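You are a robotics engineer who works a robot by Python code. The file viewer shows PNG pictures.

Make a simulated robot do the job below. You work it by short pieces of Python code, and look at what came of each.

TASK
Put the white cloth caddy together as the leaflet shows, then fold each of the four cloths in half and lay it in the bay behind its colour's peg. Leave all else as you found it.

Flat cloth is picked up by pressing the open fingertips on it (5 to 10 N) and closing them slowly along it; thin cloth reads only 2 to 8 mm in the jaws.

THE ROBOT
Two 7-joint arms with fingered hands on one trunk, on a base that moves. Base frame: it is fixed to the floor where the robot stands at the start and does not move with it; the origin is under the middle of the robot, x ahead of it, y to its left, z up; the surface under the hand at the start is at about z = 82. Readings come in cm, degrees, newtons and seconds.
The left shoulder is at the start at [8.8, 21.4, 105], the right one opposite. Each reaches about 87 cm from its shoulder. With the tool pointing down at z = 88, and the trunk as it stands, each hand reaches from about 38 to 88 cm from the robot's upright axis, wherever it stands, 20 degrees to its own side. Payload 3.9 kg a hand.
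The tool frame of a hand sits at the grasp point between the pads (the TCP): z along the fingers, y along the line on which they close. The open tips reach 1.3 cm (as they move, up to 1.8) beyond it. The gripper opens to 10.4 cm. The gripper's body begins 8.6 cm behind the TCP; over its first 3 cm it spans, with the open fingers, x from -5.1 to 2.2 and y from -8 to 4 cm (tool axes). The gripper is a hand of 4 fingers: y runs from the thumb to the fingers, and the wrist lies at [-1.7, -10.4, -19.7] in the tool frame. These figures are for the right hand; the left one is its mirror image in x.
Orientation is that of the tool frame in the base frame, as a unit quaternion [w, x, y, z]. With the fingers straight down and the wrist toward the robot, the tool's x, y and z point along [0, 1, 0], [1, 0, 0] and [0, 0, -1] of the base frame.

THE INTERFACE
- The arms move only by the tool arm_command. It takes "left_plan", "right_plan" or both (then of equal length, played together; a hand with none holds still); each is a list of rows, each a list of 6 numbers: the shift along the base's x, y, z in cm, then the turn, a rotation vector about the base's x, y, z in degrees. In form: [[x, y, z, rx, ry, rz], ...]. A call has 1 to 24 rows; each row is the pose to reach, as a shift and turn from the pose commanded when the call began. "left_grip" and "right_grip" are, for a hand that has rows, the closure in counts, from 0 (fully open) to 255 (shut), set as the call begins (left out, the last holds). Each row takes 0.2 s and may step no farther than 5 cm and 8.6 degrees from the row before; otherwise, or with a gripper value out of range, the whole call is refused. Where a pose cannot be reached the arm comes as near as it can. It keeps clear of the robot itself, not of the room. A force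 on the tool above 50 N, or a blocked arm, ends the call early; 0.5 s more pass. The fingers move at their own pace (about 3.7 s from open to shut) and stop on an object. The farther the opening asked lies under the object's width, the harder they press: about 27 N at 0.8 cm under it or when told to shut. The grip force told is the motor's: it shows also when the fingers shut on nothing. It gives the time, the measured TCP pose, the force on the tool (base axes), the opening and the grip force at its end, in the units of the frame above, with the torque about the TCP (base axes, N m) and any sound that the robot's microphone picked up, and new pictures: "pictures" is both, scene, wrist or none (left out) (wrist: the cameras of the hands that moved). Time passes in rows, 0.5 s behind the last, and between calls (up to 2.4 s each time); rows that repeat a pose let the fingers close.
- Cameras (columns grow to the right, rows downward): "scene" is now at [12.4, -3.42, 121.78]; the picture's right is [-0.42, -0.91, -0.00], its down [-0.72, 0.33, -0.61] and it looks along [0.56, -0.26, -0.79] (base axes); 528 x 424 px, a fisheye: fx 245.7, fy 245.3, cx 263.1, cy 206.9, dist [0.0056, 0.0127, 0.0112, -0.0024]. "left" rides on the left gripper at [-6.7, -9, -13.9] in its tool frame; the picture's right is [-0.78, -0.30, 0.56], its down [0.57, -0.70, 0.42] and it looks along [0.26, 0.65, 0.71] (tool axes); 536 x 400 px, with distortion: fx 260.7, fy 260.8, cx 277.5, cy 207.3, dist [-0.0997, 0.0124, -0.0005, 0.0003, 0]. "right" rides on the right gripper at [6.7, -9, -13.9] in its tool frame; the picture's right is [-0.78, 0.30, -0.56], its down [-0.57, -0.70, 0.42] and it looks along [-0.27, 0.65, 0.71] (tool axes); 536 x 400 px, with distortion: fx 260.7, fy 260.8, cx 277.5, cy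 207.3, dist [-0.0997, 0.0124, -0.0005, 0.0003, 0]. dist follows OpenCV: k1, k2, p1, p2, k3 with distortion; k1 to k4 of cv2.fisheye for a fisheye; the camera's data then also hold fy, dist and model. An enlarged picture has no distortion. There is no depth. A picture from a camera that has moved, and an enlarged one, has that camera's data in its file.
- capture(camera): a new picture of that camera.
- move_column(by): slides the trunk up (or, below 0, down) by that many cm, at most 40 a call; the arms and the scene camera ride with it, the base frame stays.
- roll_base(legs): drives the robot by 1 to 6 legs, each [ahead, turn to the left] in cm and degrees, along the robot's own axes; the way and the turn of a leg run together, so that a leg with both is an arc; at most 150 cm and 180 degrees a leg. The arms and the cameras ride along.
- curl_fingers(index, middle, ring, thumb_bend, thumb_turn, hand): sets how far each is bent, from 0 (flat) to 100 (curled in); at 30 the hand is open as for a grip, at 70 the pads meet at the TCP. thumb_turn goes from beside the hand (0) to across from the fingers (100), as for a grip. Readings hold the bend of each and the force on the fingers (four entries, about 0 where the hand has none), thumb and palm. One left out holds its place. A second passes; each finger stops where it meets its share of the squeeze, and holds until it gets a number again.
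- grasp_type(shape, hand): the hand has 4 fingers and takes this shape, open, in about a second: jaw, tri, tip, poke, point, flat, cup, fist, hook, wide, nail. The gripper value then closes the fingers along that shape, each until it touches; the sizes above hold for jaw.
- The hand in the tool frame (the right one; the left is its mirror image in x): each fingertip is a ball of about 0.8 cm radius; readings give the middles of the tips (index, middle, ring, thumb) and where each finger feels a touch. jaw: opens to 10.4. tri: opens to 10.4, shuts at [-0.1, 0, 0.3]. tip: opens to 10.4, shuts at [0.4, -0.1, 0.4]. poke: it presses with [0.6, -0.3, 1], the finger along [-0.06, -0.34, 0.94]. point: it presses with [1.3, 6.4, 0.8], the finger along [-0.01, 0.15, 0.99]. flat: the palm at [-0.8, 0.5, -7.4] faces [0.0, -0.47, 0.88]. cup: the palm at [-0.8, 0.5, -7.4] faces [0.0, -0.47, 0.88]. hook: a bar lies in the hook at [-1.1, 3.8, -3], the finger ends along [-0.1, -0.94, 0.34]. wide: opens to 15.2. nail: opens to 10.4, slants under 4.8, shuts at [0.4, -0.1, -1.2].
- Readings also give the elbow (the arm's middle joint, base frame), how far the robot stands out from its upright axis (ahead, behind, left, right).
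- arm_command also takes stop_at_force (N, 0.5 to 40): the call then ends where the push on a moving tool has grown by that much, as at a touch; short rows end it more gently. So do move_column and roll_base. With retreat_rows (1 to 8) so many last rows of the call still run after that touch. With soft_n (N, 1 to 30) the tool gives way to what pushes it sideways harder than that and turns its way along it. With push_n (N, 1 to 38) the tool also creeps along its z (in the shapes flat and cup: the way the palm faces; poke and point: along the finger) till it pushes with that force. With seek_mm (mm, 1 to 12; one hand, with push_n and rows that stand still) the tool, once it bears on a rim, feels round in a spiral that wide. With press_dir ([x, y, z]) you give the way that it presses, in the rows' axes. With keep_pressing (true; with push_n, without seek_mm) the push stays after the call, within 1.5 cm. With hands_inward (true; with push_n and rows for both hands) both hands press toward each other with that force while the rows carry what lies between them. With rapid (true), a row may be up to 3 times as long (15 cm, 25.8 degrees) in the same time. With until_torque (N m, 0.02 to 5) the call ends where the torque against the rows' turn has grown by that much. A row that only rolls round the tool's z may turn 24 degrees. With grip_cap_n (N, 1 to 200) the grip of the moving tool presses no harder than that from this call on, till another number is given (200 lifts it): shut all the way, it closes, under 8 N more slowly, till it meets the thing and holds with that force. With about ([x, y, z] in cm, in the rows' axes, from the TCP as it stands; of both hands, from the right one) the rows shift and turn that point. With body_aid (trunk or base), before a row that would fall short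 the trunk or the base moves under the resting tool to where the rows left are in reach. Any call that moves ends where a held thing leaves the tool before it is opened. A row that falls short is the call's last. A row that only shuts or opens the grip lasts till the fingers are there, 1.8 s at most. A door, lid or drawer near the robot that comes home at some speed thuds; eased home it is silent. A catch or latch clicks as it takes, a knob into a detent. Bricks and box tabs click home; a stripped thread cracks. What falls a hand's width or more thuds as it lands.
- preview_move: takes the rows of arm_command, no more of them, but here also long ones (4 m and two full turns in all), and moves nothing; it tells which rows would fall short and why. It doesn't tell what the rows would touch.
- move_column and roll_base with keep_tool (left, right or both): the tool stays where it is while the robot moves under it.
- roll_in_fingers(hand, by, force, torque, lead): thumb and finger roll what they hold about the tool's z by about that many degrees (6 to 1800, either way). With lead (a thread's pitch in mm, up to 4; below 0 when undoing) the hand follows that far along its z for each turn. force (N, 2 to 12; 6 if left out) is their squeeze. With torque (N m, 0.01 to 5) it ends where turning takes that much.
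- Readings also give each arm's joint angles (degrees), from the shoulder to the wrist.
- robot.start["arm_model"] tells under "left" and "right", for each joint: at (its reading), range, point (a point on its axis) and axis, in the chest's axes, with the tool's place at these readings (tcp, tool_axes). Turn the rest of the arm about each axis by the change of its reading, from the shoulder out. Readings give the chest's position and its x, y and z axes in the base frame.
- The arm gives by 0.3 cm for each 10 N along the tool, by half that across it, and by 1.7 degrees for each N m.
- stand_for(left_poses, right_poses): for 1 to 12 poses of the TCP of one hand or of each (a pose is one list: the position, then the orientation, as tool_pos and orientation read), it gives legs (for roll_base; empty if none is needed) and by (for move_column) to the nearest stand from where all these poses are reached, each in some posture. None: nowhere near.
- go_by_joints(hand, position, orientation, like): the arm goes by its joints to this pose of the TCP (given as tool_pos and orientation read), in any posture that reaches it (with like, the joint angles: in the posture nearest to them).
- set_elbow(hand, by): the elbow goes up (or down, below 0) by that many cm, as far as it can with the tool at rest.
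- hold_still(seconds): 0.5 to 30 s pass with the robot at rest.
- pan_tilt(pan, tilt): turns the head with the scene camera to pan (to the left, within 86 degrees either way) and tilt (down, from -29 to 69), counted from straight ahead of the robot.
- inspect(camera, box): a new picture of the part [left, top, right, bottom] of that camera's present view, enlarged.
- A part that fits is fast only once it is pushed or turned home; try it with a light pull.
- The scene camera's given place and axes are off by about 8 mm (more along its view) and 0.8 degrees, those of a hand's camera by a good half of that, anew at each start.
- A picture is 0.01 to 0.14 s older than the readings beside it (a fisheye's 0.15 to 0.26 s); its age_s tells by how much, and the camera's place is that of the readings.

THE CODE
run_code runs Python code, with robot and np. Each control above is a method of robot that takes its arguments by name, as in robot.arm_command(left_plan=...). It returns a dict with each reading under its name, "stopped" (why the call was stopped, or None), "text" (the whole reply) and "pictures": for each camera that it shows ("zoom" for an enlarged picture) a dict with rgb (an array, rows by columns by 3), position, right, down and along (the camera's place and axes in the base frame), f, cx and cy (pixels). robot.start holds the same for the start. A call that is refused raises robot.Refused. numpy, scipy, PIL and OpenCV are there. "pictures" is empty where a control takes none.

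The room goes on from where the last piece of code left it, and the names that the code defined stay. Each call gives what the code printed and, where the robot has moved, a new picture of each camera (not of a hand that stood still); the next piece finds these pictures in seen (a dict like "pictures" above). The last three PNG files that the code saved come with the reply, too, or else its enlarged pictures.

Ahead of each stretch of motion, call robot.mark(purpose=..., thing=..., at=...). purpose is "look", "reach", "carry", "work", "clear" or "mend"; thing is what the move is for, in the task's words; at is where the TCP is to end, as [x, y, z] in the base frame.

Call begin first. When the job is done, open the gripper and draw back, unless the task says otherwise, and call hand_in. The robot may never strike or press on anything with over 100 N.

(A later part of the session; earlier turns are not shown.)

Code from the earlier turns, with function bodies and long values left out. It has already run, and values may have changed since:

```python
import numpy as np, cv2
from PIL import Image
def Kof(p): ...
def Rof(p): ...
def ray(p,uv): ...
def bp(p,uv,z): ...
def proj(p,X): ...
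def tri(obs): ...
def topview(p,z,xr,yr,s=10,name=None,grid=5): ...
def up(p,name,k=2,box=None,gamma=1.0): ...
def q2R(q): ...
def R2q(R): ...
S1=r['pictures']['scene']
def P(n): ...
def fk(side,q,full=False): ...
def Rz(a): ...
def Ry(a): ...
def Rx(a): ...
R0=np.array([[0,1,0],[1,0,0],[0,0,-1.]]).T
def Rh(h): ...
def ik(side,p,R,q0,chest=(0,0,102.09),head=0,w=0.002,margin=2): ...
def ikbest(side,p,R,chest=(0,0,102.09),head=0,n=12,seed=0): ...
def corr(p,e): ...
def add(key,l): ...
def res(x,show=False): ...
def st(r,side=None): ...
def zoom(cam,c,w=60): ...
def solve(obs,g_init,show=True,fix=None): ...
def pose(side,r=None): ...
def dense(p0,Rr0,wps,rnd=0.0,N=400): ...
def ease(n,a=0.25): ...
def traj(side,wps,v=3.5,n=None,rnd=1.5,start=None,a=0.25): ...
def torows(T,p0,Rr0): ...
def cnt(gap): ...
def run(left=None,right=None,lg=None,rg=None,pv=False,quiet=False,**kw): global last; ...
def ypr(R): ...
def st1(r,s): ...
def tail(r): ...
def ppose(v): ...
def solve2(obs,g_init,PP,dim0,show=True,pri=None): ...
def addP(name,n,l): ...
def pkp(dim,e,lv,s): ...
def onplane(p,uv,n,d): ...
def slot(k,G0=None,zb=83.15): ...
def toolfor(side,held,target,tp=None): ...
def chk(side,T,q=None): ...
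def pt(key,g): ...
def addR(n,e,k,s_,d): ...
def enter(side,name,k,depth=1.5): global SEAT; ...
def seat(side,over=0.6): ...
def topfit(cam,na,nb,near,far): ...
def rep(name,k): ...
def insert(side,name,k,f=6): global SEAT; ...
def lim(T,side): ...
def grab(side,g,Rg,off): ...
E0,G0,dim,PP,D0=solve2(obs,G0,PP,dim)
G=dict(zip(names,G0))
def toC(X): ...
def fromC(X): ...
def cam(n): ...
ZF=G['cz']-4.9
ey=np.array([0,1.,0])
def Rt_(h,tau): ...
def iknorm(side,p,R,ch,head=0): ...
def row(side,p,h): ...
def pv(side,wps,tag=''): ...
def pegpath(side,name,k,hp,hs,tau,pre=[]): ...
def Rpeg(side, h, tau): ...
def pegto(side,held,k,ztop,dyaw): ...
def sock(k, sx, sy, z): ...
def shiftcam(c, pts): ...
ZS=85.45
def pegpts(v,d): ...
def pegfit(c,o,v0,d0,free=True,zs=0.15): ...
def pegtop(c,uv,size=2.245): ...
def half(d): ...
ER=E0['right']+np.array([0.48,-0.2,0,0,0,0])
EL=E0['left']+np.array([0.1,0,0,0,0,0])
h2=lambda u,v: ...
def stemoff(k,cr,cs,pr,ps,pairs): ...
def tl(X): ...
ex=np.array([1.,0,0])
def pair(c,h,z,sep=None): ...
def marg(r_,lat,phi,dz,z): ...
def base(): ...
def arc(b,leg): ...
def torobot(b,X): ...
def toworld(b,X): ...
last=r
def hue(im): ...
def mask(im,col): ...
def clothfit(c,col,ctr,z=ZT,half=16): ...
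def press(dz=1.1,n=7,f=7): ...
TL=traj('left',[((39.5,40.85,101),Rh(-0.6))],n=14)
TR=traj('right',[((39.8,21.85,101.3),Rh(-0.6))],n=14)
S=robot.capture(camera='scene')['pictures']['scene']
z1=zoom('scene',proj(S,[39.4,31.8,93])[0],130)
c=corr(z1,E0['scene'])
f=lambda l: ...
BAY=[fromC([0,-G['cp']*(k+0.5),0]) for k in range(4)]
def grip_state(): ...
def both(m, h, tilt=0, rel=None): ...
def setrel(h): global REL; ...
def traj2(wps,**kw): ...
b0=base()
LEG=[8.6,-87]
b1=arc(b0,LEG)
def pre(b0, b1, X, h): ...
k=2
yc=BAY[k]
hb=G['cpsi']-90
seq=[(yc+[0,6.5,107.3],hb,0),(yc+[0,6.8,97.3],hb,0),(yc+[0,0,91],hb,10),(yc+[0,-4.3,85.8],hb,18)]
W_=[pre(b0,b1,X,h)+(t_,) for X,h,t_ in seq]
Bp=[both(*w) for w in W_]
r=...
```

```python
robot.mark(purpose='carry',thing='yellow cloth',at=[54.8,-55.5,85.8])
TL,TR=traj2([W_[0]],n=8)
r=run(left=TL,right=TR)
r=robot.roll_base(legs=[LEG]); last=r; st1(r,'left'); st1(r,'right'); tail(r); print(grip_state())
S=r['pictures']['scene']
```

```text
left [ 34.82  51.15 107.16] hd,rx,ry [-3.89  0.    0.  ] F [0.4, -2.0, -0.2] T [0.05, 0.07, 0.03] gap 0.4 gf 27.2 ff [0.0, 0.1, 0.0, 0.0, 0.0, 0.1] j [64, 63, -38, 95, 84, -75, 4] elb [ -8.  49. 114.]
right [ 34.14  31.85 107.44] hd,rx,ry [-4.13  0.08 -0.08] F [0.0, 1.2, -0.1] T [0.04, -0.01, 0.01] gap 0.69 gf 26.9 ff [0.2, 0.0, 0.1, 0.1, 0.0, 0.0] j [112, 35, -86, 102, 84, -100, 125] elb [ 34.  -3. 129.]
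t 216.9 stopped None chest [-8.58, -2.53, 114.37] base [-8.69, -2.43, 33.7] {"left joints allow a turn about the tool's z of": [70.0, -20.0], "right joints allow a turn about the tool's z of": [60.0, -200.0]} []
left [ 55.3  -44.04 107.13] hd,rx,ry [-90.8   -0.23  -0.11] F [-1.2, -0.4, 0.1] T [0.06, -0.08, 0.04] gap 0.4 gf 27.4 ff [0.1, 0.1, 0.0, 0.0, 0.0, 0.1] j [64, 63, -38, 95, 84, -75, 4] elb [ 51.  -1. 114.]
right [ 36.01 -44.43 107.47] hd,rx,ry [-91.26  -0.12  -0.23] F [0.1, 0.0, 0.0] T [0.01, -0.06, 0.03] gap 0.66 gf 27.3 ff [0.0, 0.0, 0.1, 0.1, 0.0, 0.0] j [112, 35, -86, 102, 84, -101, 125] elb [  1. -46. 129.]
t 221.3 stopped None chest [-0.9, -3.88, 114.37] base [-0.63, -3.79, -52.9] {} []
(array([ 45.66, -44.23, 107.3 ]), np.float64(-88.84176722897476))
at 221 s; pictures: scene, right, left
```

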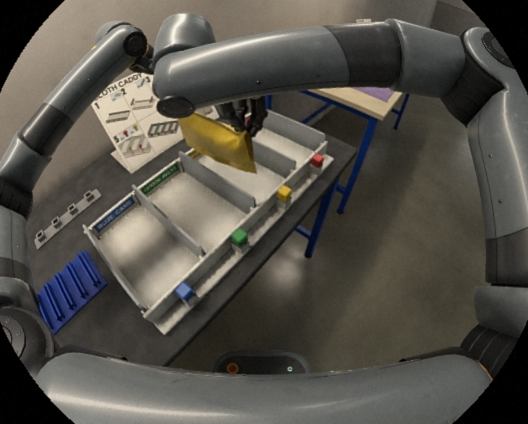

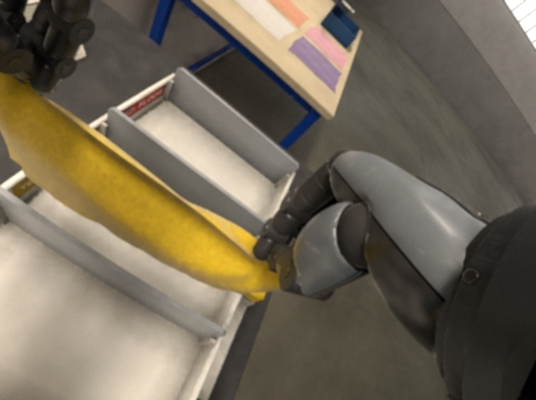

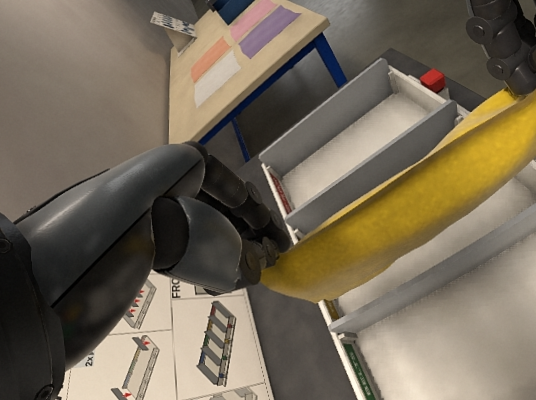

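```python
def overlay(z,E_,name,k=1.5,extra=[],dT=None):
    c=corr(z,E_); im=cv2.resize(np.ascontiguousarray(z['rgb']),None,fx=k,fy=k,interpolation=cv2.INTER_CUBIC)
    def line(Xs,col):
        Xs=np.array(Xs); Xs=np.concatenate([np.linspace(Xs[i],Xs[i+1],8) for i in range(len(Xs)-1)])
        if dT is not None: Xs=Xs+dT
        q=(proj(c,Xs)+0.5)*k-0.5
        if np.abs(q).max()<5000: cv2.polylines(im,[(q*16).astype(np.int32)],False,col,1,cv2.LINE_AA,4)
    for j in range(5):
        y=-G['cp']*j; zt=ZF+8.02
        line([fromC([-14.55,y+.3,zt-.6]),fromC([-13.95,y+.3,zt]),fromC([13.95,y+.3,zt]),fromC([14.55,y+.3,zt-.6])],(255,0,0))
    for j in range(4):
        line([sock(j,-1,1,ZF),sock(j,-1,1,ZS),sock(j,-1,-1,ZS),sock(j,-1,-1,ZF)],(255,0,255))
    for e in extra: line(e,(0,0,255))
    Image.fromarray(im).save(name)
z1=zoom('scene',(235,185),190); overlay(z1,E0['scene'],'a.png',1.8)
overlay(seen['left'],EL,'b.png',1.8); overlay(seen['right'],ER,'c.png',1.8)
```

```text
at 223 s; pictures: a.png, b.png, c.png
```

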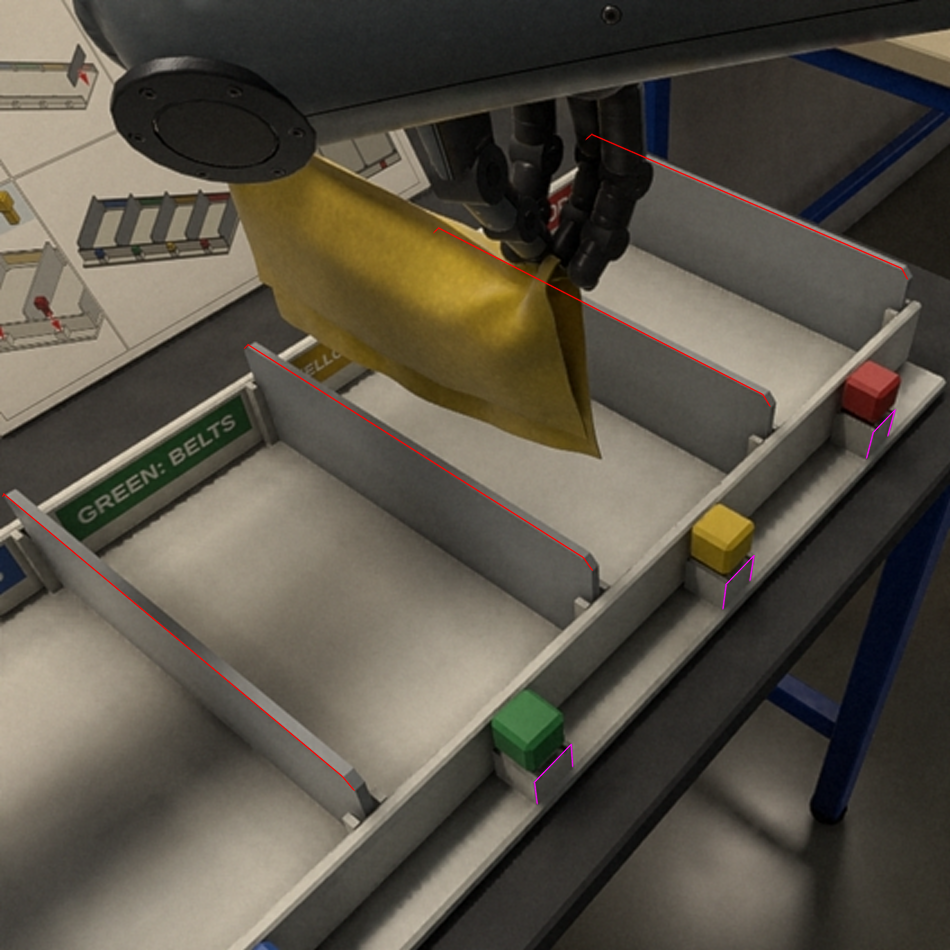

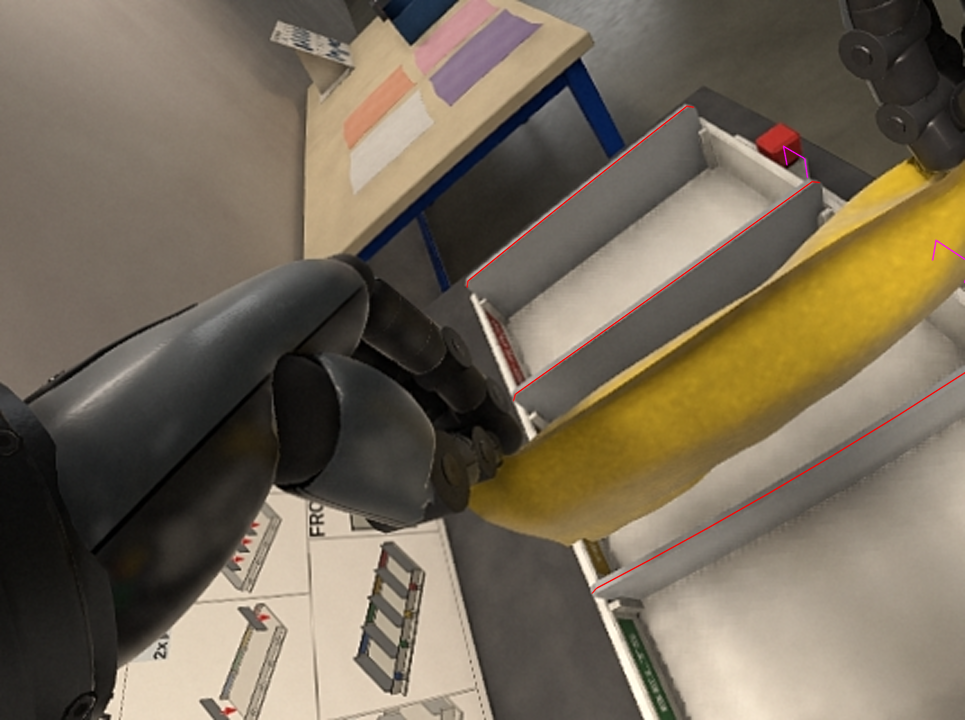

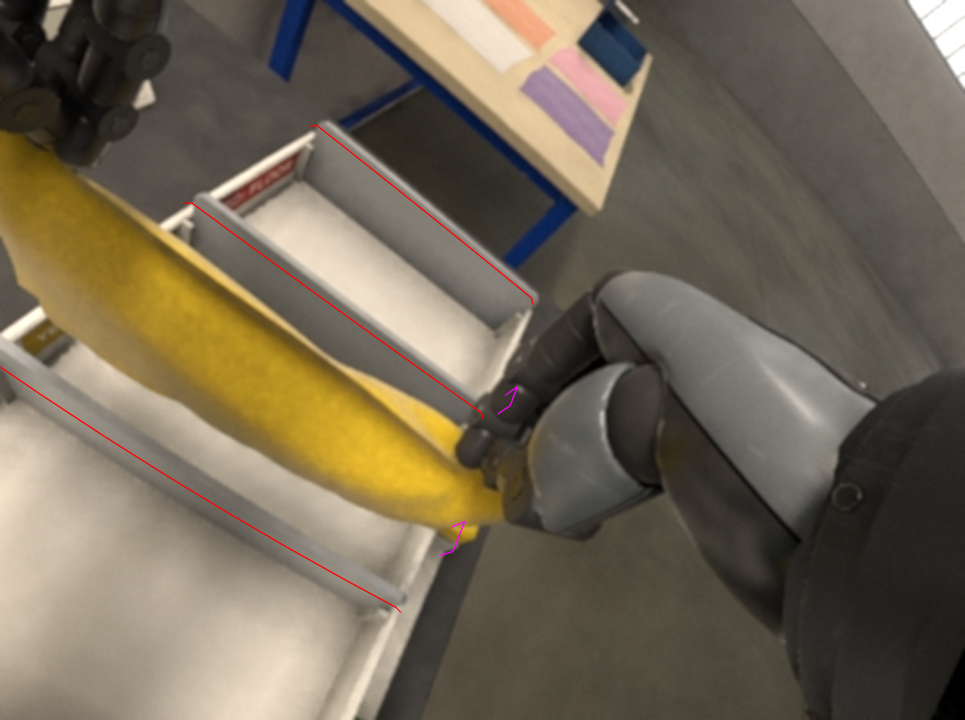

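```python
c=corr(z1,E0['scene']); f=lambda l,k=1.8:[((u+.5)/k-.5,(v+.5)/k-.5) for u,v in l]
for yy in (-43.5,-44.5,-45.5):
    print(yy,onplane(c,f([(601,459),(590,437),(278,315),(271,287),(556,257)]),ey,yy).round(1).tolist())
cl_=corr(seen['left'],EL); cr_=corr(seen['right'],ER)
print('far long corner',tri([(c,f([(278,315)])[0]),(cl_,f([(598,541)])[0])]),tri([(c,f([(271,287)])[0]),(cr_,f([(19,286)])[0])]))
```

```text
-43.5 [[31.2, -43.5, 97.2], [31.9, -43.5, 98.3], [56.2, -43.5, 94.2], [56.0, -43.5, 96.3], [33.5, -43.5, 107.7]]
-44.5 [[32.1, -44.5, 96.0], [32.7, -44.5, 97.1], [57.9, -44.5, 92.8], [57.7, -44.5, 95.0], [34.4, -44.5, 106.8]]
-45.5 [[32.9, -45.5, 94.7], [33.6, -45.5, 95.9], [59.5, -45.5, 91.5], [59.4, -45.5, 93.7], [35.3, -45.5, 105.9]]
far long corner (array([ 57.09, -44.18,  93.46]), [0.14, 0.14]) (array([ 59.61, -45.89,  93.42]), [0.21, 0.21])
at 223 s; pictures: none, as the robot has not moved
```

```python
def bayp(k,s,z,dx=0.0):  # s: distance of the fold line from the left divider's face
    return fromC([dx,-G['cp']*k-0.3-s,z])
DX=0.7
print(bayp(2,1.5,107,DX))
wps=[(bayp(2,1.6,103,DX),hb,0),(bayp(2,0.9,98.5,DX),hb,0),(bayp(2,0.9,97.2,DX),hb,0),(bayp(2,2.2,95.7,DX),hb,1),(bayp(2,4.2,93.7,DX),hb,4)]
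TL,TR=traj2(wps,n=18,rnd=0.5,a=0.15)
r=run(left=TL,right=TR)
z1=zoom('scene',(245,185),120); up(z1,'a.png',1.8,gamma=0.8)
```

```text
[ 45.96 -44.43 107.  ]
left [ 55.52 -46.91  93.54] hd,rx,ry [-91.26  -4.13   0.05] F [-1.3, -0.7, -0.1] T [0.1, -0.05, 0.02] gap 0.4 gf 27.0 ff [0.1, 0.0, 0.0, 0.0, 0.0, 0.0] j [51, 56, -42, 93, 74, -58, 1] elb [ 50.  -1. 108.]
right [ 36.22 -47.24  93.87] hd,rx,ry [-91.26  -4.13   0.16] F [0.4, 0.1, -0.1] T [-0.03, -0.05, 0.03] gap 0.66 gf 27.0 ff [0.0, 0.0, 0.1, 0.0, 0.1, 0.0] j [103, 30, -98, 102, 70, -92, 133] elb [  3. -47. 123.]
t 226.6 stopped None chest [-0.87, -3.84, 114.37] base [-0.63, -3.78, -52.9] {"left joints allow a turn about the tool's z of": [70.0, -20.0], "right joints allow a turn about the tool's z of": [60.0, -100.0]} []
at 227 s; pictures: scene, right, left, a.png
```

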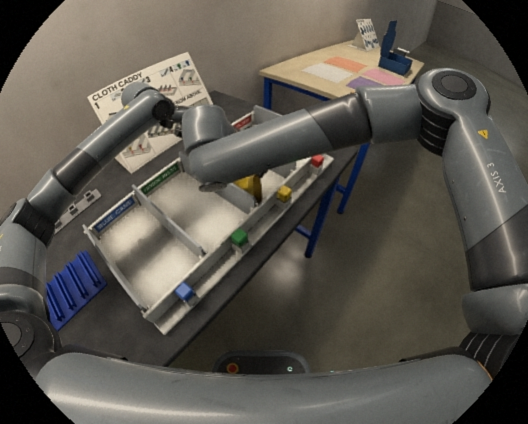

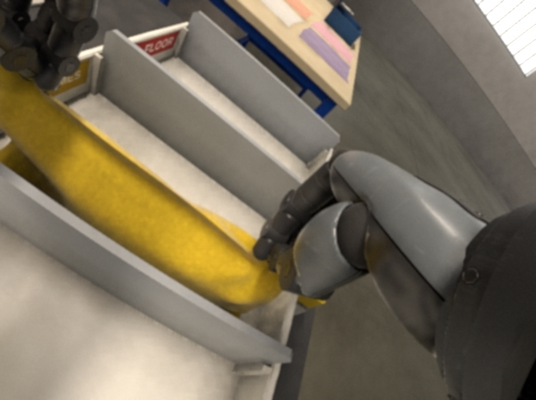

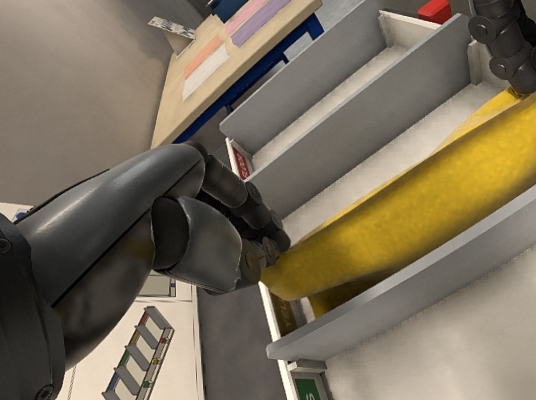

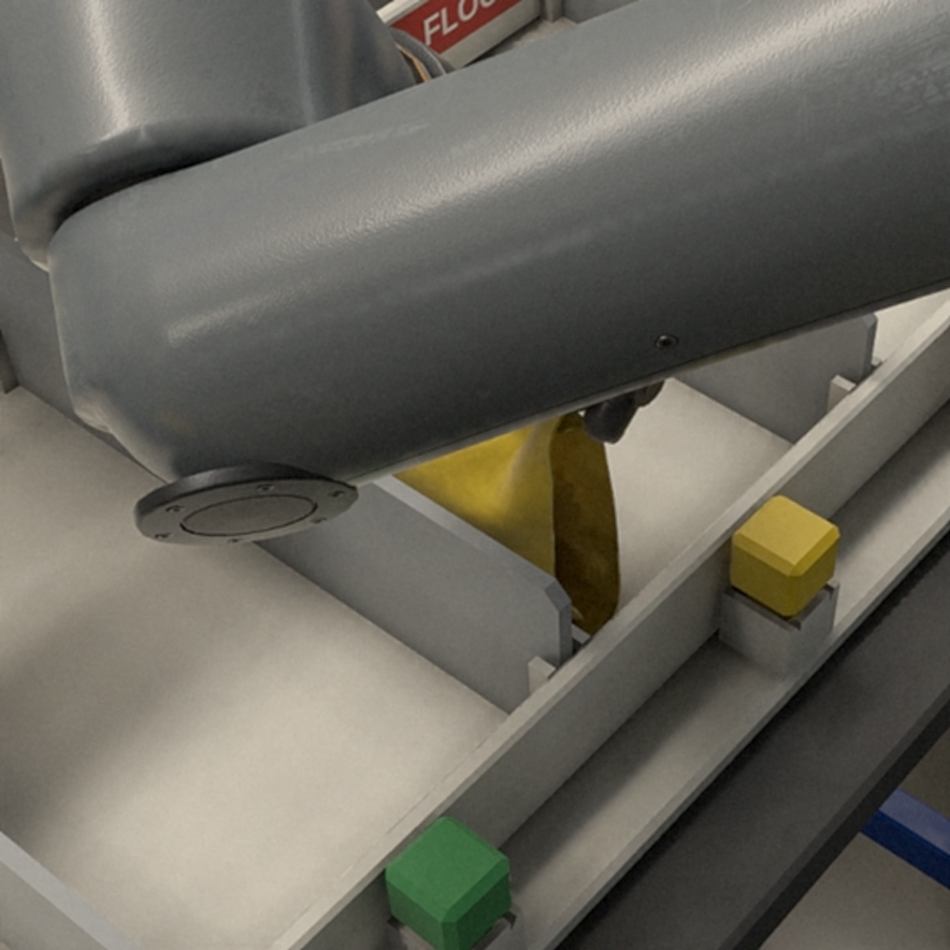

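```python
wps=[(bayp(2,7.0,91.0,DX),hb,9),(bayp(2,9.6,88.6,DX),hb,14),(bayp(2,11.8,86.6,DX),hb,18)]
TL,TR=traj2(wps,n=12,rnd=0.5,a=0.15)
r=run(left=TL,right=TR,stop_at_force=8)
z1=zoom('scene',(262,180),90); up(z1,'a.png',1.5,gamma=0.8); up(robot.capture(camera='left')['pictures']['left'],'b.png',1.8,gamma=0.8)
```

```text
left [ 55.46 -54.7   86.27] hd,rx,ry [-91.25 -17.83   0.54] F [-1.1, 0.1, -0.1] T [0.0, -0.04, 0.05] gap 0.4 gf 27.0 ff [0.0, 0.0, 0.0, 0.1, 0.0, 0.0] j [49, 44, -45, 78, 69, -37, -7] elb [ 47.  -5. 103.]
right [ 36.12 -54.8   86.82] hd,rx,ry [-91.25 -17.94   0.54] F [0.4, -0.1, 0.1] T [0.01, -0.04, 0.06] gap 0.63 gf 28.0 ff [0.1, 0.0, 0.0, 0.0, 0.0, 0.0] j [97, 24, -111, 93, 55, -89, 137] elb [  5. -47. 119.]
t 231.2 stopped None chest [-0.87, -3.87, 114.36] base [-0.63, -3.78, -52.9] {"left joints allow a turn about the tool's z of": [50.0, -20.0], "right joints allow a turn about the tool's z of": [60.0, -190.0]} []
at 231 s; pictures: scene, right, left, a.png, b.png
```

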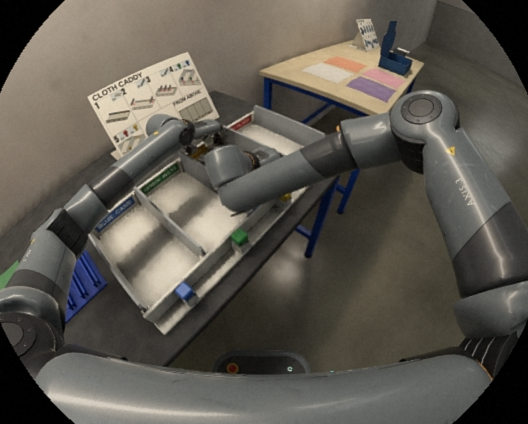

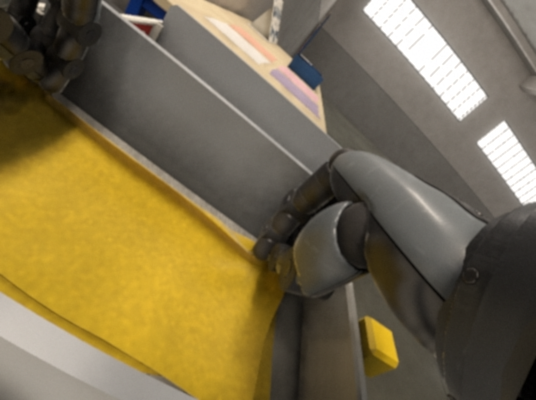

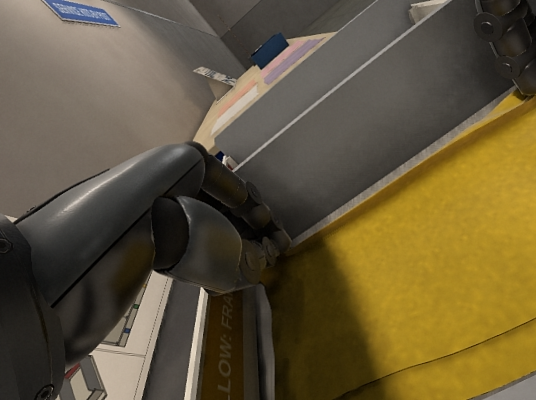

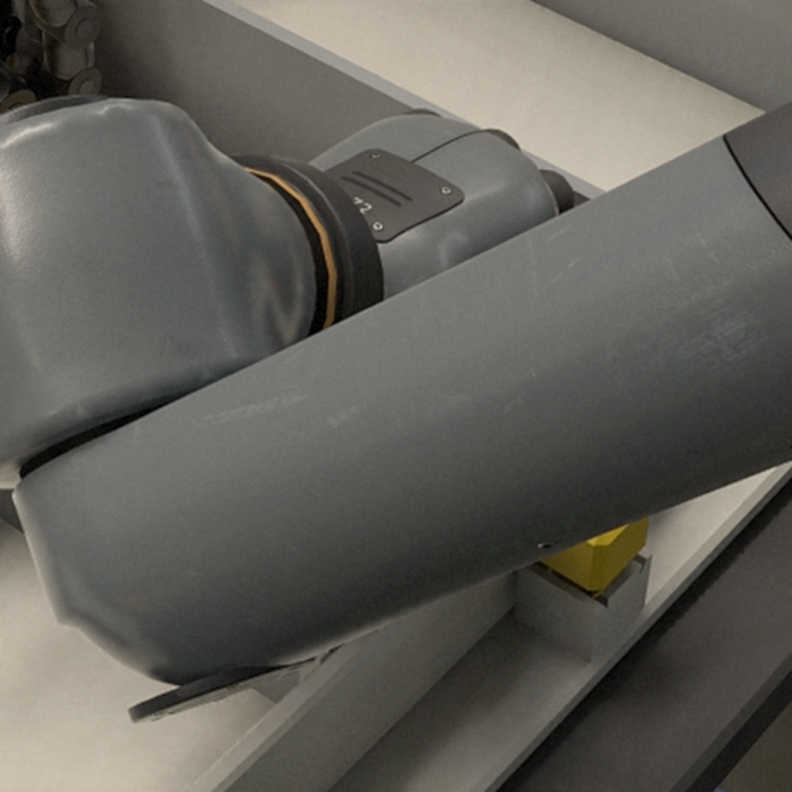

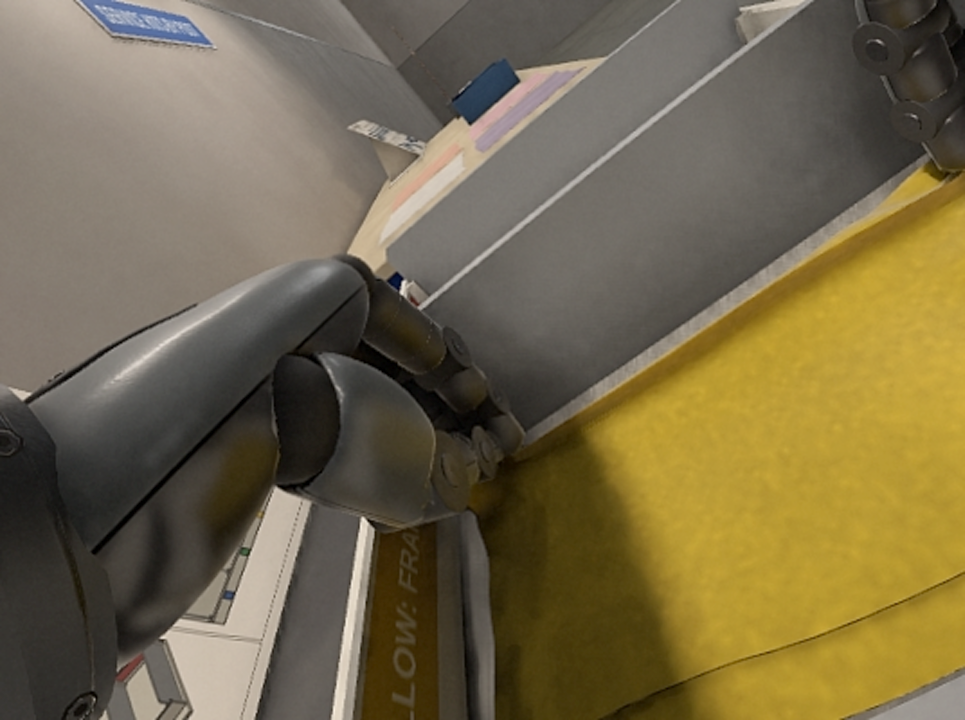

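```python
robot.mark(purpose='clear',thing='yellow cloth',at=[55.5,-50,101])
r=run(left=[pose('left')]*5,right=[pose('right')]*5,lg=cnt(2.4),rg=cnt(2.4))
up(robot.capture(camera='left')['pictures']['left'],'a.png',1.5,gamma=0.8)
TL,TR=traj2([(bayp(2,11.3,91,DX),hb,14),(bayp(2,8,101,DX),hb,0)],n=8)
r=run(left=TL,right=TR)
c=corr(robot.capture(camera='left')['pictures']['left'],EL); topview(c,83.3,(28,62),(-63,-38),20,'b.png',grid=2)
c=corr(robot.capture(camera='right')['pictures']['right'],ER); topview(c,83.3,(28,62),(-63,-38),20,'c.png',grid=2)
```

```text
left [ 55.45 -54.67  86.32] hd,rx,ry [-91.15 -17.83   0.41] F [-0.5, 0.5, 0.3] T [0.02, -0.05, 0.08] gap 2.21 gf 0.0 ff [0.0, 0.2, 0.1, 0.0, 0.0, 0.0] j [49, 44, -45, 78, 69, -37, -7] elb [ 47.  -5. 103.]
right [ 36.11 -54.75  86.85] hd,rx,ry [-91.27 -17.94   0.43] F [-0.2, 0.0, 0.2] T [0.03, -0.02, 0.04] gap 2.51 gf 0.1 ff [0.1, 0.0, 0.1, 0.1, 0.1, 0.1] j [97, 24, -111, 93, 55, -89, 137] elb [  5. -47. 119.]
t 232.9 stopped None chest [-0.88, -3.84, 114.36] base [-0.63, -3.78, -52.8] {'left_mean force': [-0.39, 0.25, 0.14], 'right_mean force': [-0.17, -0.09, 0.15], "left joints allow a turn about the tool's z of": [50.0, -20.0], "right joints allow a turn about the tool's z of": [60.0, -190.0]} []
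left [ 55.43 -50.76 100.82] hd,rx,ry [-91.15   0.12   0.11] F [-0.5, -0.5, -0.3] T [0.05, -0.07, 0.02] gap 2.21 gf 0.0 ff [0.0, 0.0, 0.0, 0.1, 0.1, 0.1] j [66, 50, -44, 81, 77, -69, 0] elb [ 49.  -7. 112.]
right [ 36.12 -51.1  101.26] hd,rx,ry [-91.03   0.     0.11] F [-0.2, 0.1, 0.1] T [0.0, -0.03, 0.03] gap 2.51 gf 0.1 ff [0.0, 0.1, 0.0, 0.0, 0.0, 0.0] j [107, 37, -94, 99, 77, -92, 121] elb [  1. -48. 127.]
t 235.0 stopped None chest [-0.87, -3.85, 114.41] base [-0.63, -3.78, -52.9] {"left joints allow a turn about the tool's z of": [50.0, -20.0], "right joints allow a turn about the tool's z of": [50.0, -190.0]} []
at 235 s; pictures: scene, right, left, a.png, b.png, c.png
```

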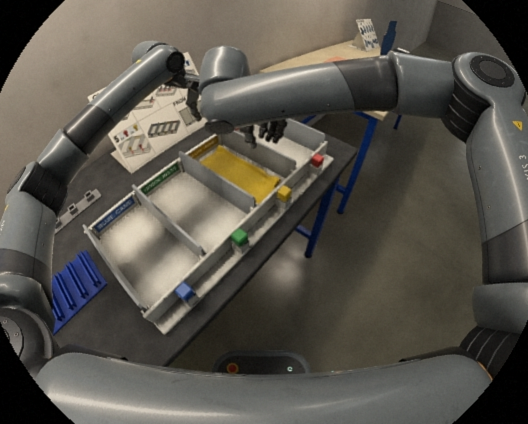

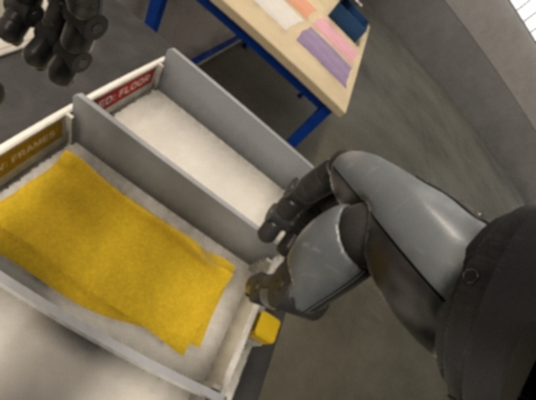

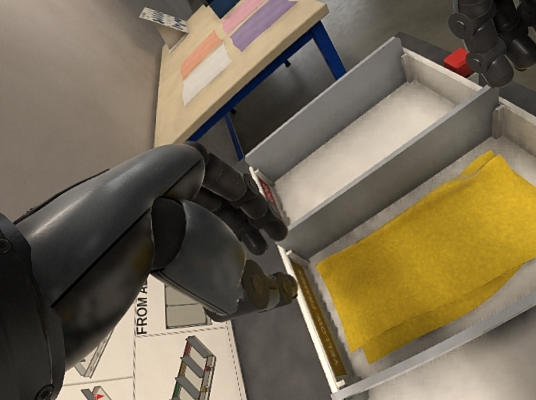

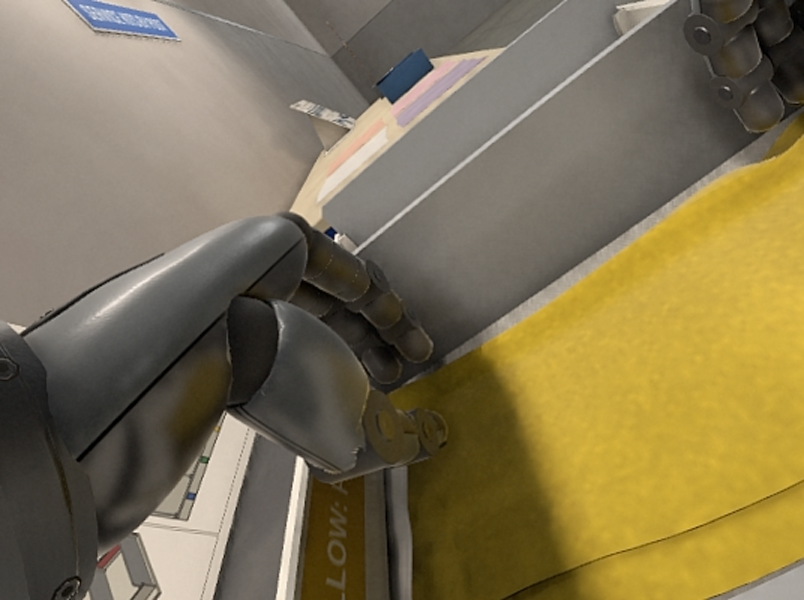

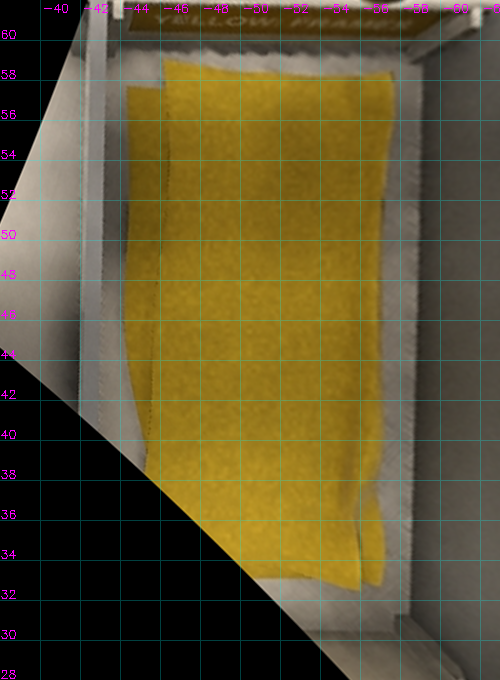

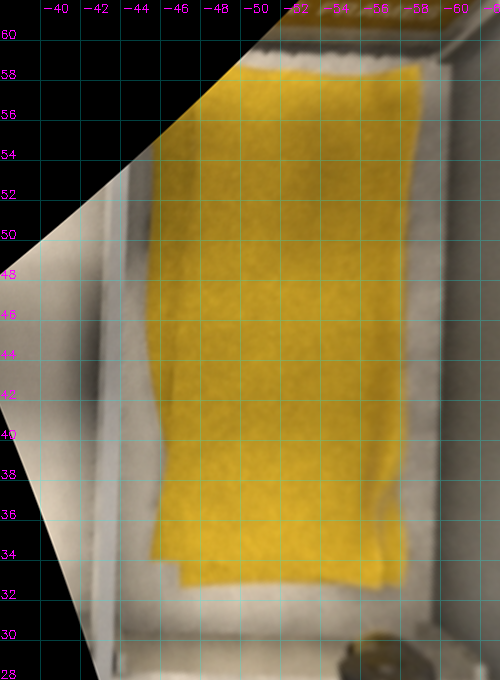

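```python
zoom('left',(430,250),230); zoom('right',(185,295),150); zoom('scene',(245,180),100)
```

```text
at 235 s; pictures: 358_zoom.png, 359_zoom.png, 360_zoom.png
```

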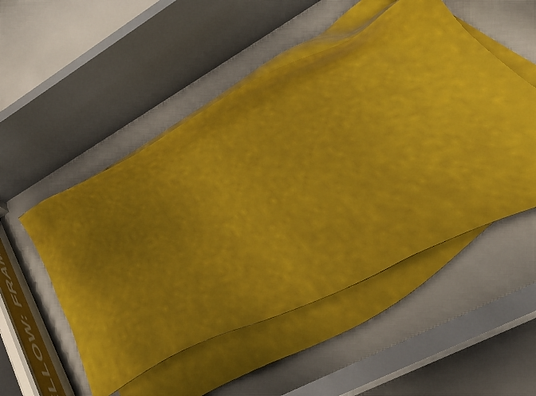

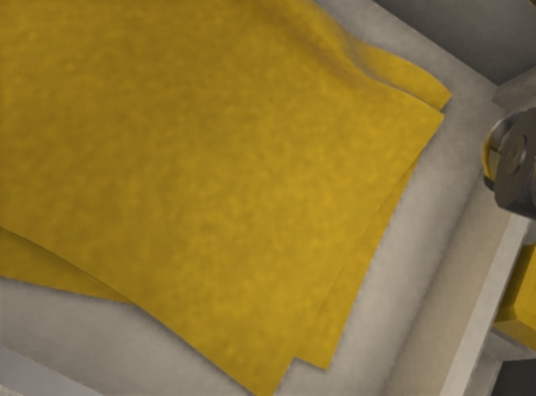

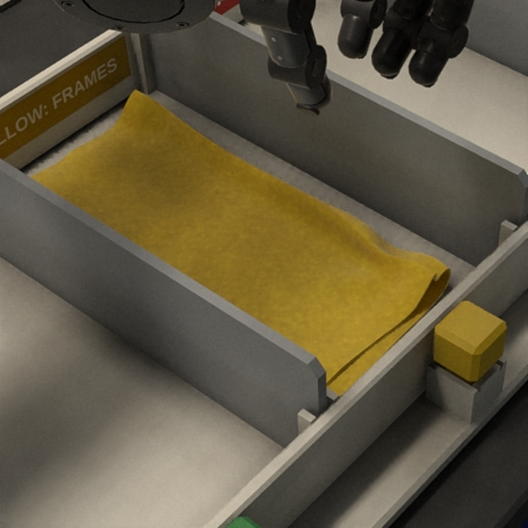

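```python
def legs2(b0,b1,xmax=3.5):
    dth=b1[2]-b0[2]; best=None
    for a1 in np.arange(-150,151,2.):
        a2=dth-a1
        if abs(a2)>170: continue
        u=arc(b0,[1,a1])[:2]-b0[:2]; v=arc(np.array([0,0,b0[2]+a1]),[1,a2])[:2]; A=np.c_[u,v]
        if abs(np.linalg.det(A))<0.05: continue
        d=np.linalg.solve(A,b1[:2]-b0[:2]); m=arc(b0,[d[0],a1])
        xs=[arc(b0,[d[0]*t,a1*t])[0] for t in np.linspace(0,1,9)]+[arc(m,[d[1]*t,a2*t])[0] for t in np.linspace(0,1,9)]
        if max(xs)>xmax: continue
        c=np.abs(d).sum()+0.3*(abs(a1)+abs(a2))
        if best is None or c<best[0]: best=(c,[[round(float(d[0]),1),float(a1)],[round(float(d[1]),1),round(float(a2),1)]],m)
    print(best); return best[1]
LG=legs2(base(),np.array([-1.5,11.0,17.]))
```

```text
(np.float64(60.32835925230769), [[-24.1, 0.0], [15.3, 69.9]], array([-15.15,  15.42, -52.9 ]))
at 235 s; pictures: none, as the robot has not moved
```

```python
robot.mark(purpose='reach',thing='green cloth',at=[68.5,40.7,83.3])
r=robot.roll_base(legs=[[-22.5,0],[14,70]]); last=r; st1(r,'left'); st1(r,'right'); tail(r)
Sc=corr(r['pictures']['scene'],E0['scene']); Lc=corr(robot.capture(camera='left')['pictures']['left'],EL); Rc=corr(robot.capture(camera='right')['pictures']['right'],ER)
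for c in (corr(S1,E0['scene']+D0[('scene',1)]),corr(P(321),E0['scene']),Sc,Lc,Rc):
    try: clothfit(c,'green',(68.5,31.5))
    except Exception as e: print(e)
topview(Sc,82.2,(40,95),(0,85),10,'a.png')
```

```text
left [ 61.26  47.19 100.79] hd,rx,ry [-21.03   0.09   0.06] F [-0.2, -0.8, 0.0] T [0.11, -0.02, 0.06] gap 2.21 gf 0.1 ff [0.0, 0.1, 0.0, 0.0, 0.0, 0.0] j [66, 50, -44, 81, 77, -69, 0] elb [ 18.  56. 112.]
right [ 55.    28.85 101.23] hd,rx,ry [-20.68  -0.16   0.03] F [-0.1, -0.2, 0.1] T [0.04, 0.01, 0.03] gap 2.51 gf 0.1 ff [0.1, 0.0, 0.0, 0.1, 0.1, 0.0] j [107, 37, -93, 99, 77, -92, 121] elb [ 40.  -4. 127.]
t 240.1 stopped None chest [-1.98, 10.04, 114.39] base [-2.17, 10.02, 17.6] {} []
green corners [[80.1, 42.3], [79.4, 19.2], [55.2, 19.8], [56.0, 43.2]] centre [67.67 31.12] yaw -1.8 size 23.262093628906236 24.161643156043837
green corners [[80.5, 42.7], [80.6, 25.5], [55.2, 19.0], [55.5, 43.5]] centre [67.95 32.67] yaw 3.1 size 20.850239806774407 25.360648651010482
green corners [[76.6, 42.9], [79.9, 19.0], [55.3, 19.5], [55.8, 43.7]] centre [66.9  31.28] yaw 0.8 size 24.0907139786267 22.709304260588876
green corners [[81.0, 43.0], [80.2, 19.1], [56.3, 19.6], [55.9, 44.2]] centre [68.35 31.48] yaw -1.2 size 24.250824728243778 24.514740463647588
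green corners [[82.2, 42.6], [81.2, 18.3], [56.4, 20.2], [57.0, 43.7]] centre [69.2 31.2] yaw -2.7 size 23.913385373049962 25.044959572736392
at 240 s; pictures: scene, right, left, a.png
```

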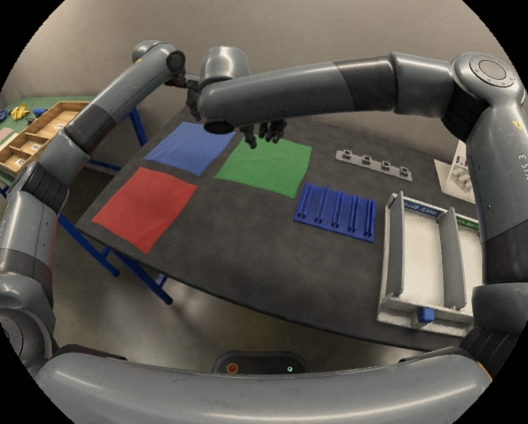

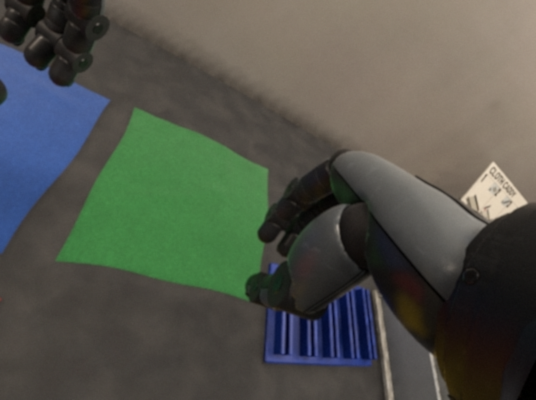

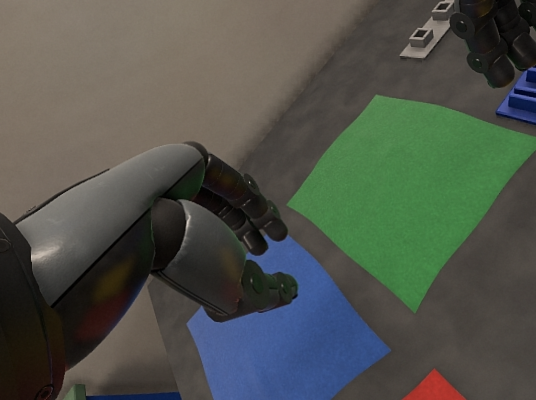

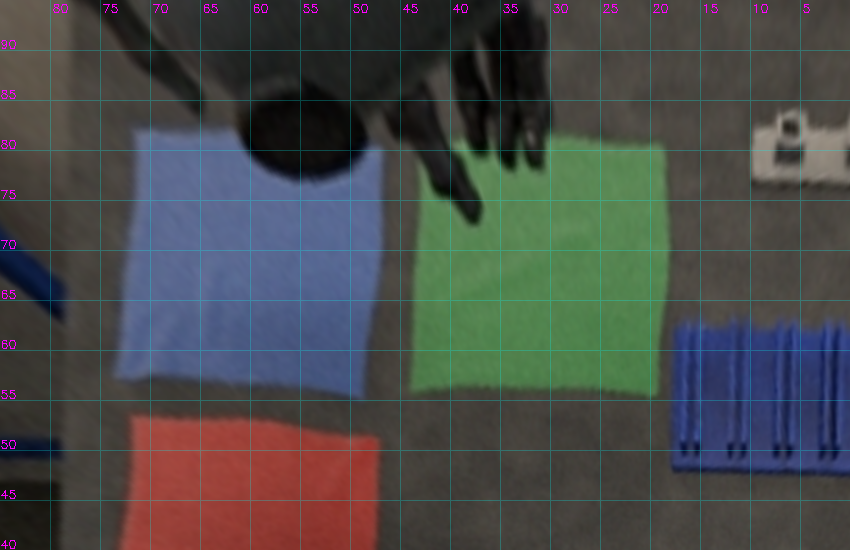

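```python
def approach(ctr,yaw,roff=(0.6,-0.7),loff=(0,0),z=84.4,gap=4.6):
    (pl,Rl),(pr,Rr)=pair(ctr,yaw,z); pl=pl+[loff[0],loff[1],0]; pr=pr+[roff[0],roff[1],0.3]
    TL=traj('left',[(pl+[0,0,4],Rl),(pl,Rl)],n=13,rnd=2); TR=traj('right',[(pr+[0,0,4],Rr),(pr,Rr)],n=13,rnd=2)
    print(lim(TL,'left'),lim(TR,'right'))
    r=run(left=TL+[(pl-[0,0,1.8],Rl)],right=TR+[(pr-[0,0,1.8],Rr)],pv=True)
    if 'every row is in reach' not in r['text']: return None
    return run(left=TL,right=TR,lg=cnt(gap),rg=cnt(gap))
def handtops(ctr,name='a.png'):
    ims=[]
    for s_,E_ in (('left',EL),('right',ER)):
        c=corr(robot.capture(camera=s_)['pictures'][s_],E_); p,R=pose(s_)
        x0,y0=2*round(ctr[0]/2),2*round(ctr[1]/2)
        ims.append(topview(c,p[2]-1.15,(x0-16,x0+18),(y0-17,y0+17),16,grid=2))
    Image.fromarray(np.hstack(ims)).save(name)
r=approach((68.3,31.25),-1.4)
if r and not r['stopped']:
    robot.mark(purpose='work',thing='green cloth',at=[68.5,40.5,83.2])
    r=press(dz=0.6,n=6); handtops((68.3,31.2))
```

```text
(np.float64(1.7746032198450636), np.float64(2.201278459839576)) (np.float64(2.151970724078988), np.float64(2.070503139089286))
every row is in reach
left fingertips at the last pose, as now bent (base frame): [[70.5, 39.6, 82.2], [70.5, 41.6, 82.2], [70.6, 43.6, 82.5], [66.4, 40.7, 82.3]]
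right fingertips at the last pose, as now bent (base frame): [[70.6, 22.1, 82.6], [70.6, 20.1, 82.5], [70.5, 18.1, 82.9], [66.5, 21.3, 82.6]]
left [68.53 40.49 84.45] hd,rx,ry [-1.21 -0.16  0.  ] F [0.2, -0.6, 0.2] T [0.08, 0.05, 0.05] gap 4.46 gf 0.0 ff [0.1, 0.1, 0.0, 0.0, 0.1, 0.1] j [64, 28, -58, 60, 51, -53, 27] elb [ 23.  47. 105.]
right [68.67 21.24 84.67] hd,rx,ry [-1.46 -0.08  0.24] F [-0.2, -0.1, 0.0] T [0.02, -0.02, 0.02] gap 4.52 gf 0.2 ff [0.1, 0.0, 0.0, 0.0, 0.0, 0.0] j [89, 42, -106, 84, 57, -57, 99] elb [ 42.  -8. 118.]
t 243.0 stopped None chest [-1.98, 10.01, 114.29] base [-2.17, 10.02, 17.6] {"left joints allow a turn about the tool's z of": [30.0, -20.0], "right joints allow a turn about the tool's z of": [40.0, -50.0]} []
left [68.45 40.46 83.2 ] hd,rx,ry [-1.21 -0.16 -0.16] F [0.4, 1.2, 6.4] T [0.1, 0.11, -0.01] gap 4.75 gf 0.0 ff [0.1, 0.1, 0.0, 0.1, 1.2, 0.0] j [63, 27, -58, 58, 51, -51, 26] elb [ 23.  47. 105.]
right [68.58 21.23 83.94] hd,rx,ry [-1.46 -0.01 -0.65] F [-0.2, -1.3, 8.0] T [0.03, -0.22, 0.0] gap 4.59 gf 0.0 ff [0.0, 0.0, 0.1, 0.0, 0.1, 0.0] j [88, 41, -106, 84, 55, -57, 100] elb [ 42.  -8. 117.]
t 245.1 stopped None chest [-2.19, 9.94, 114.32] base [-2.17, 10.02, 17.6] {'left_mean force': [0.1, 0.11, 5.56], 'left_touch': [None, None, None, [-0.29, -3.53, 1.34]], 'right_mean force': [0.08, -1.01, 7.66], "left joints allow a turn about the tool's z of": [30.0, -20.0], "right joints allow a turn about the tool's z of": [40.0, -50.0]} []
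at 245 s; pictures: scene, right, left, a.png
```

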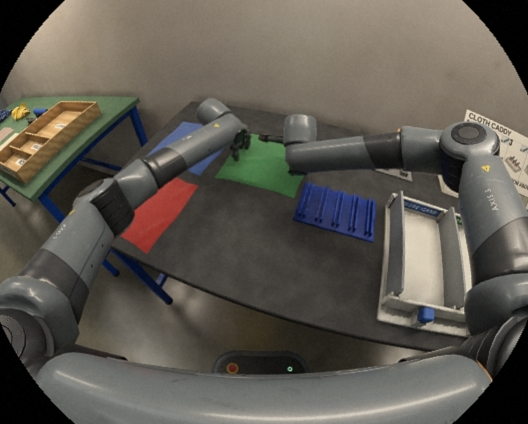

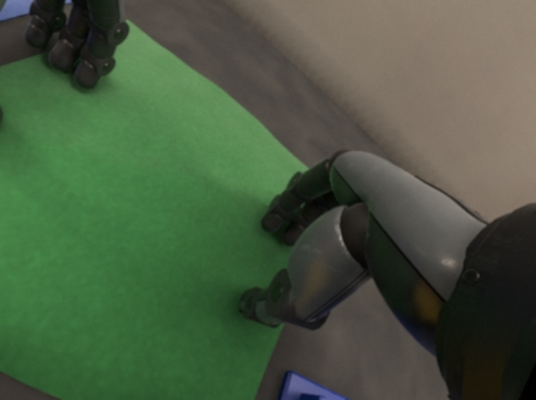

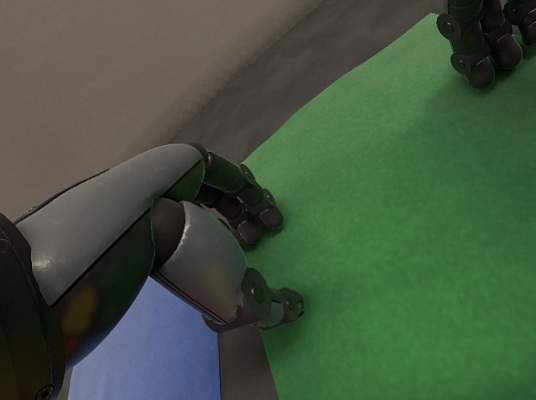

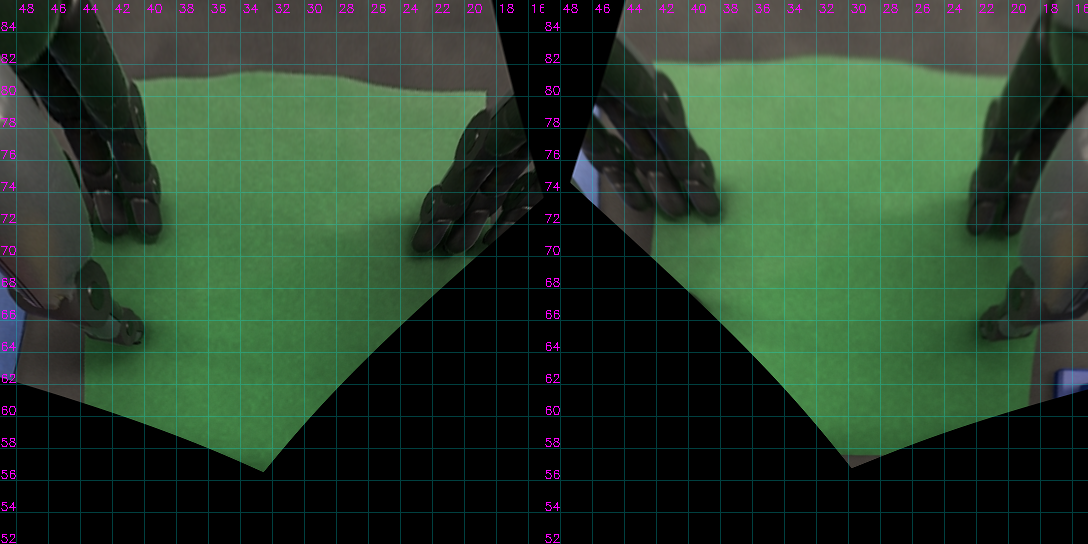

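```python
pr,Rr=pose('right')
r=run(left=[pose('left')]*11,right=[(pr,Ry(-1.3)@Rr)]*11,lg=255,rg=255,push_n=7)
print(r['left_fingertips'],r['right_fingertips']); handtops((68.3,31.2))
```

```text
left [68.53 40.43 83.18] hd,rx,ry [-1.13 -0.33 -0.48] F [1.3, -1.0, 8.9] T [0.05, 0.03, 0.06] gap 0.49 gf 26.5 ff [0.0, 0.1, 0.0, 0.1, 0.0, 0.0] j [63, 27, -58, 58, 51, -51, 27] elb [ 23.  47. 105.]
right [68.54 21.32 83.89] hd,rx,ry [-1.46  0.22 -1.54] F [0.4, 1.2, 5.6] T [0.03, 0.0, 0.01] gap 0.03 gf 26.9 ff [0.0, 0.0, 0.0, 0.1, 0.1, 0.0] j [88, 41, -106, 84, 53, -57, 102] elb [ 42.  -8. 117.]
t 247.8 stopped None chest [-2.17, 9.95, 114.33] base [-2.17, 10.02, 17.6] {'left_mean force': [1.12, -0.75, 6.8], 'right_mean force': [-0.35, 0.4, 6.43], "left joints allow a turn about the tool's z of": [30.0, -20.0], "right joints allow a turn about the tool's z of": [50.0, -50.0]} []
[[-0.74, 0.24, 0.31], [1.1, 0.7, 0.1], [3.05, 0.29, 0.12], [0.18, -0.58, -0.1]] [[0.7, 0.22, 0.19], [-1.1, -0.12, 0.29], [-2.91, 0.01, -0.03], [0.01, -1.04, 0.15]]
at 248 s; pictures: scene, right, left, a.png
```

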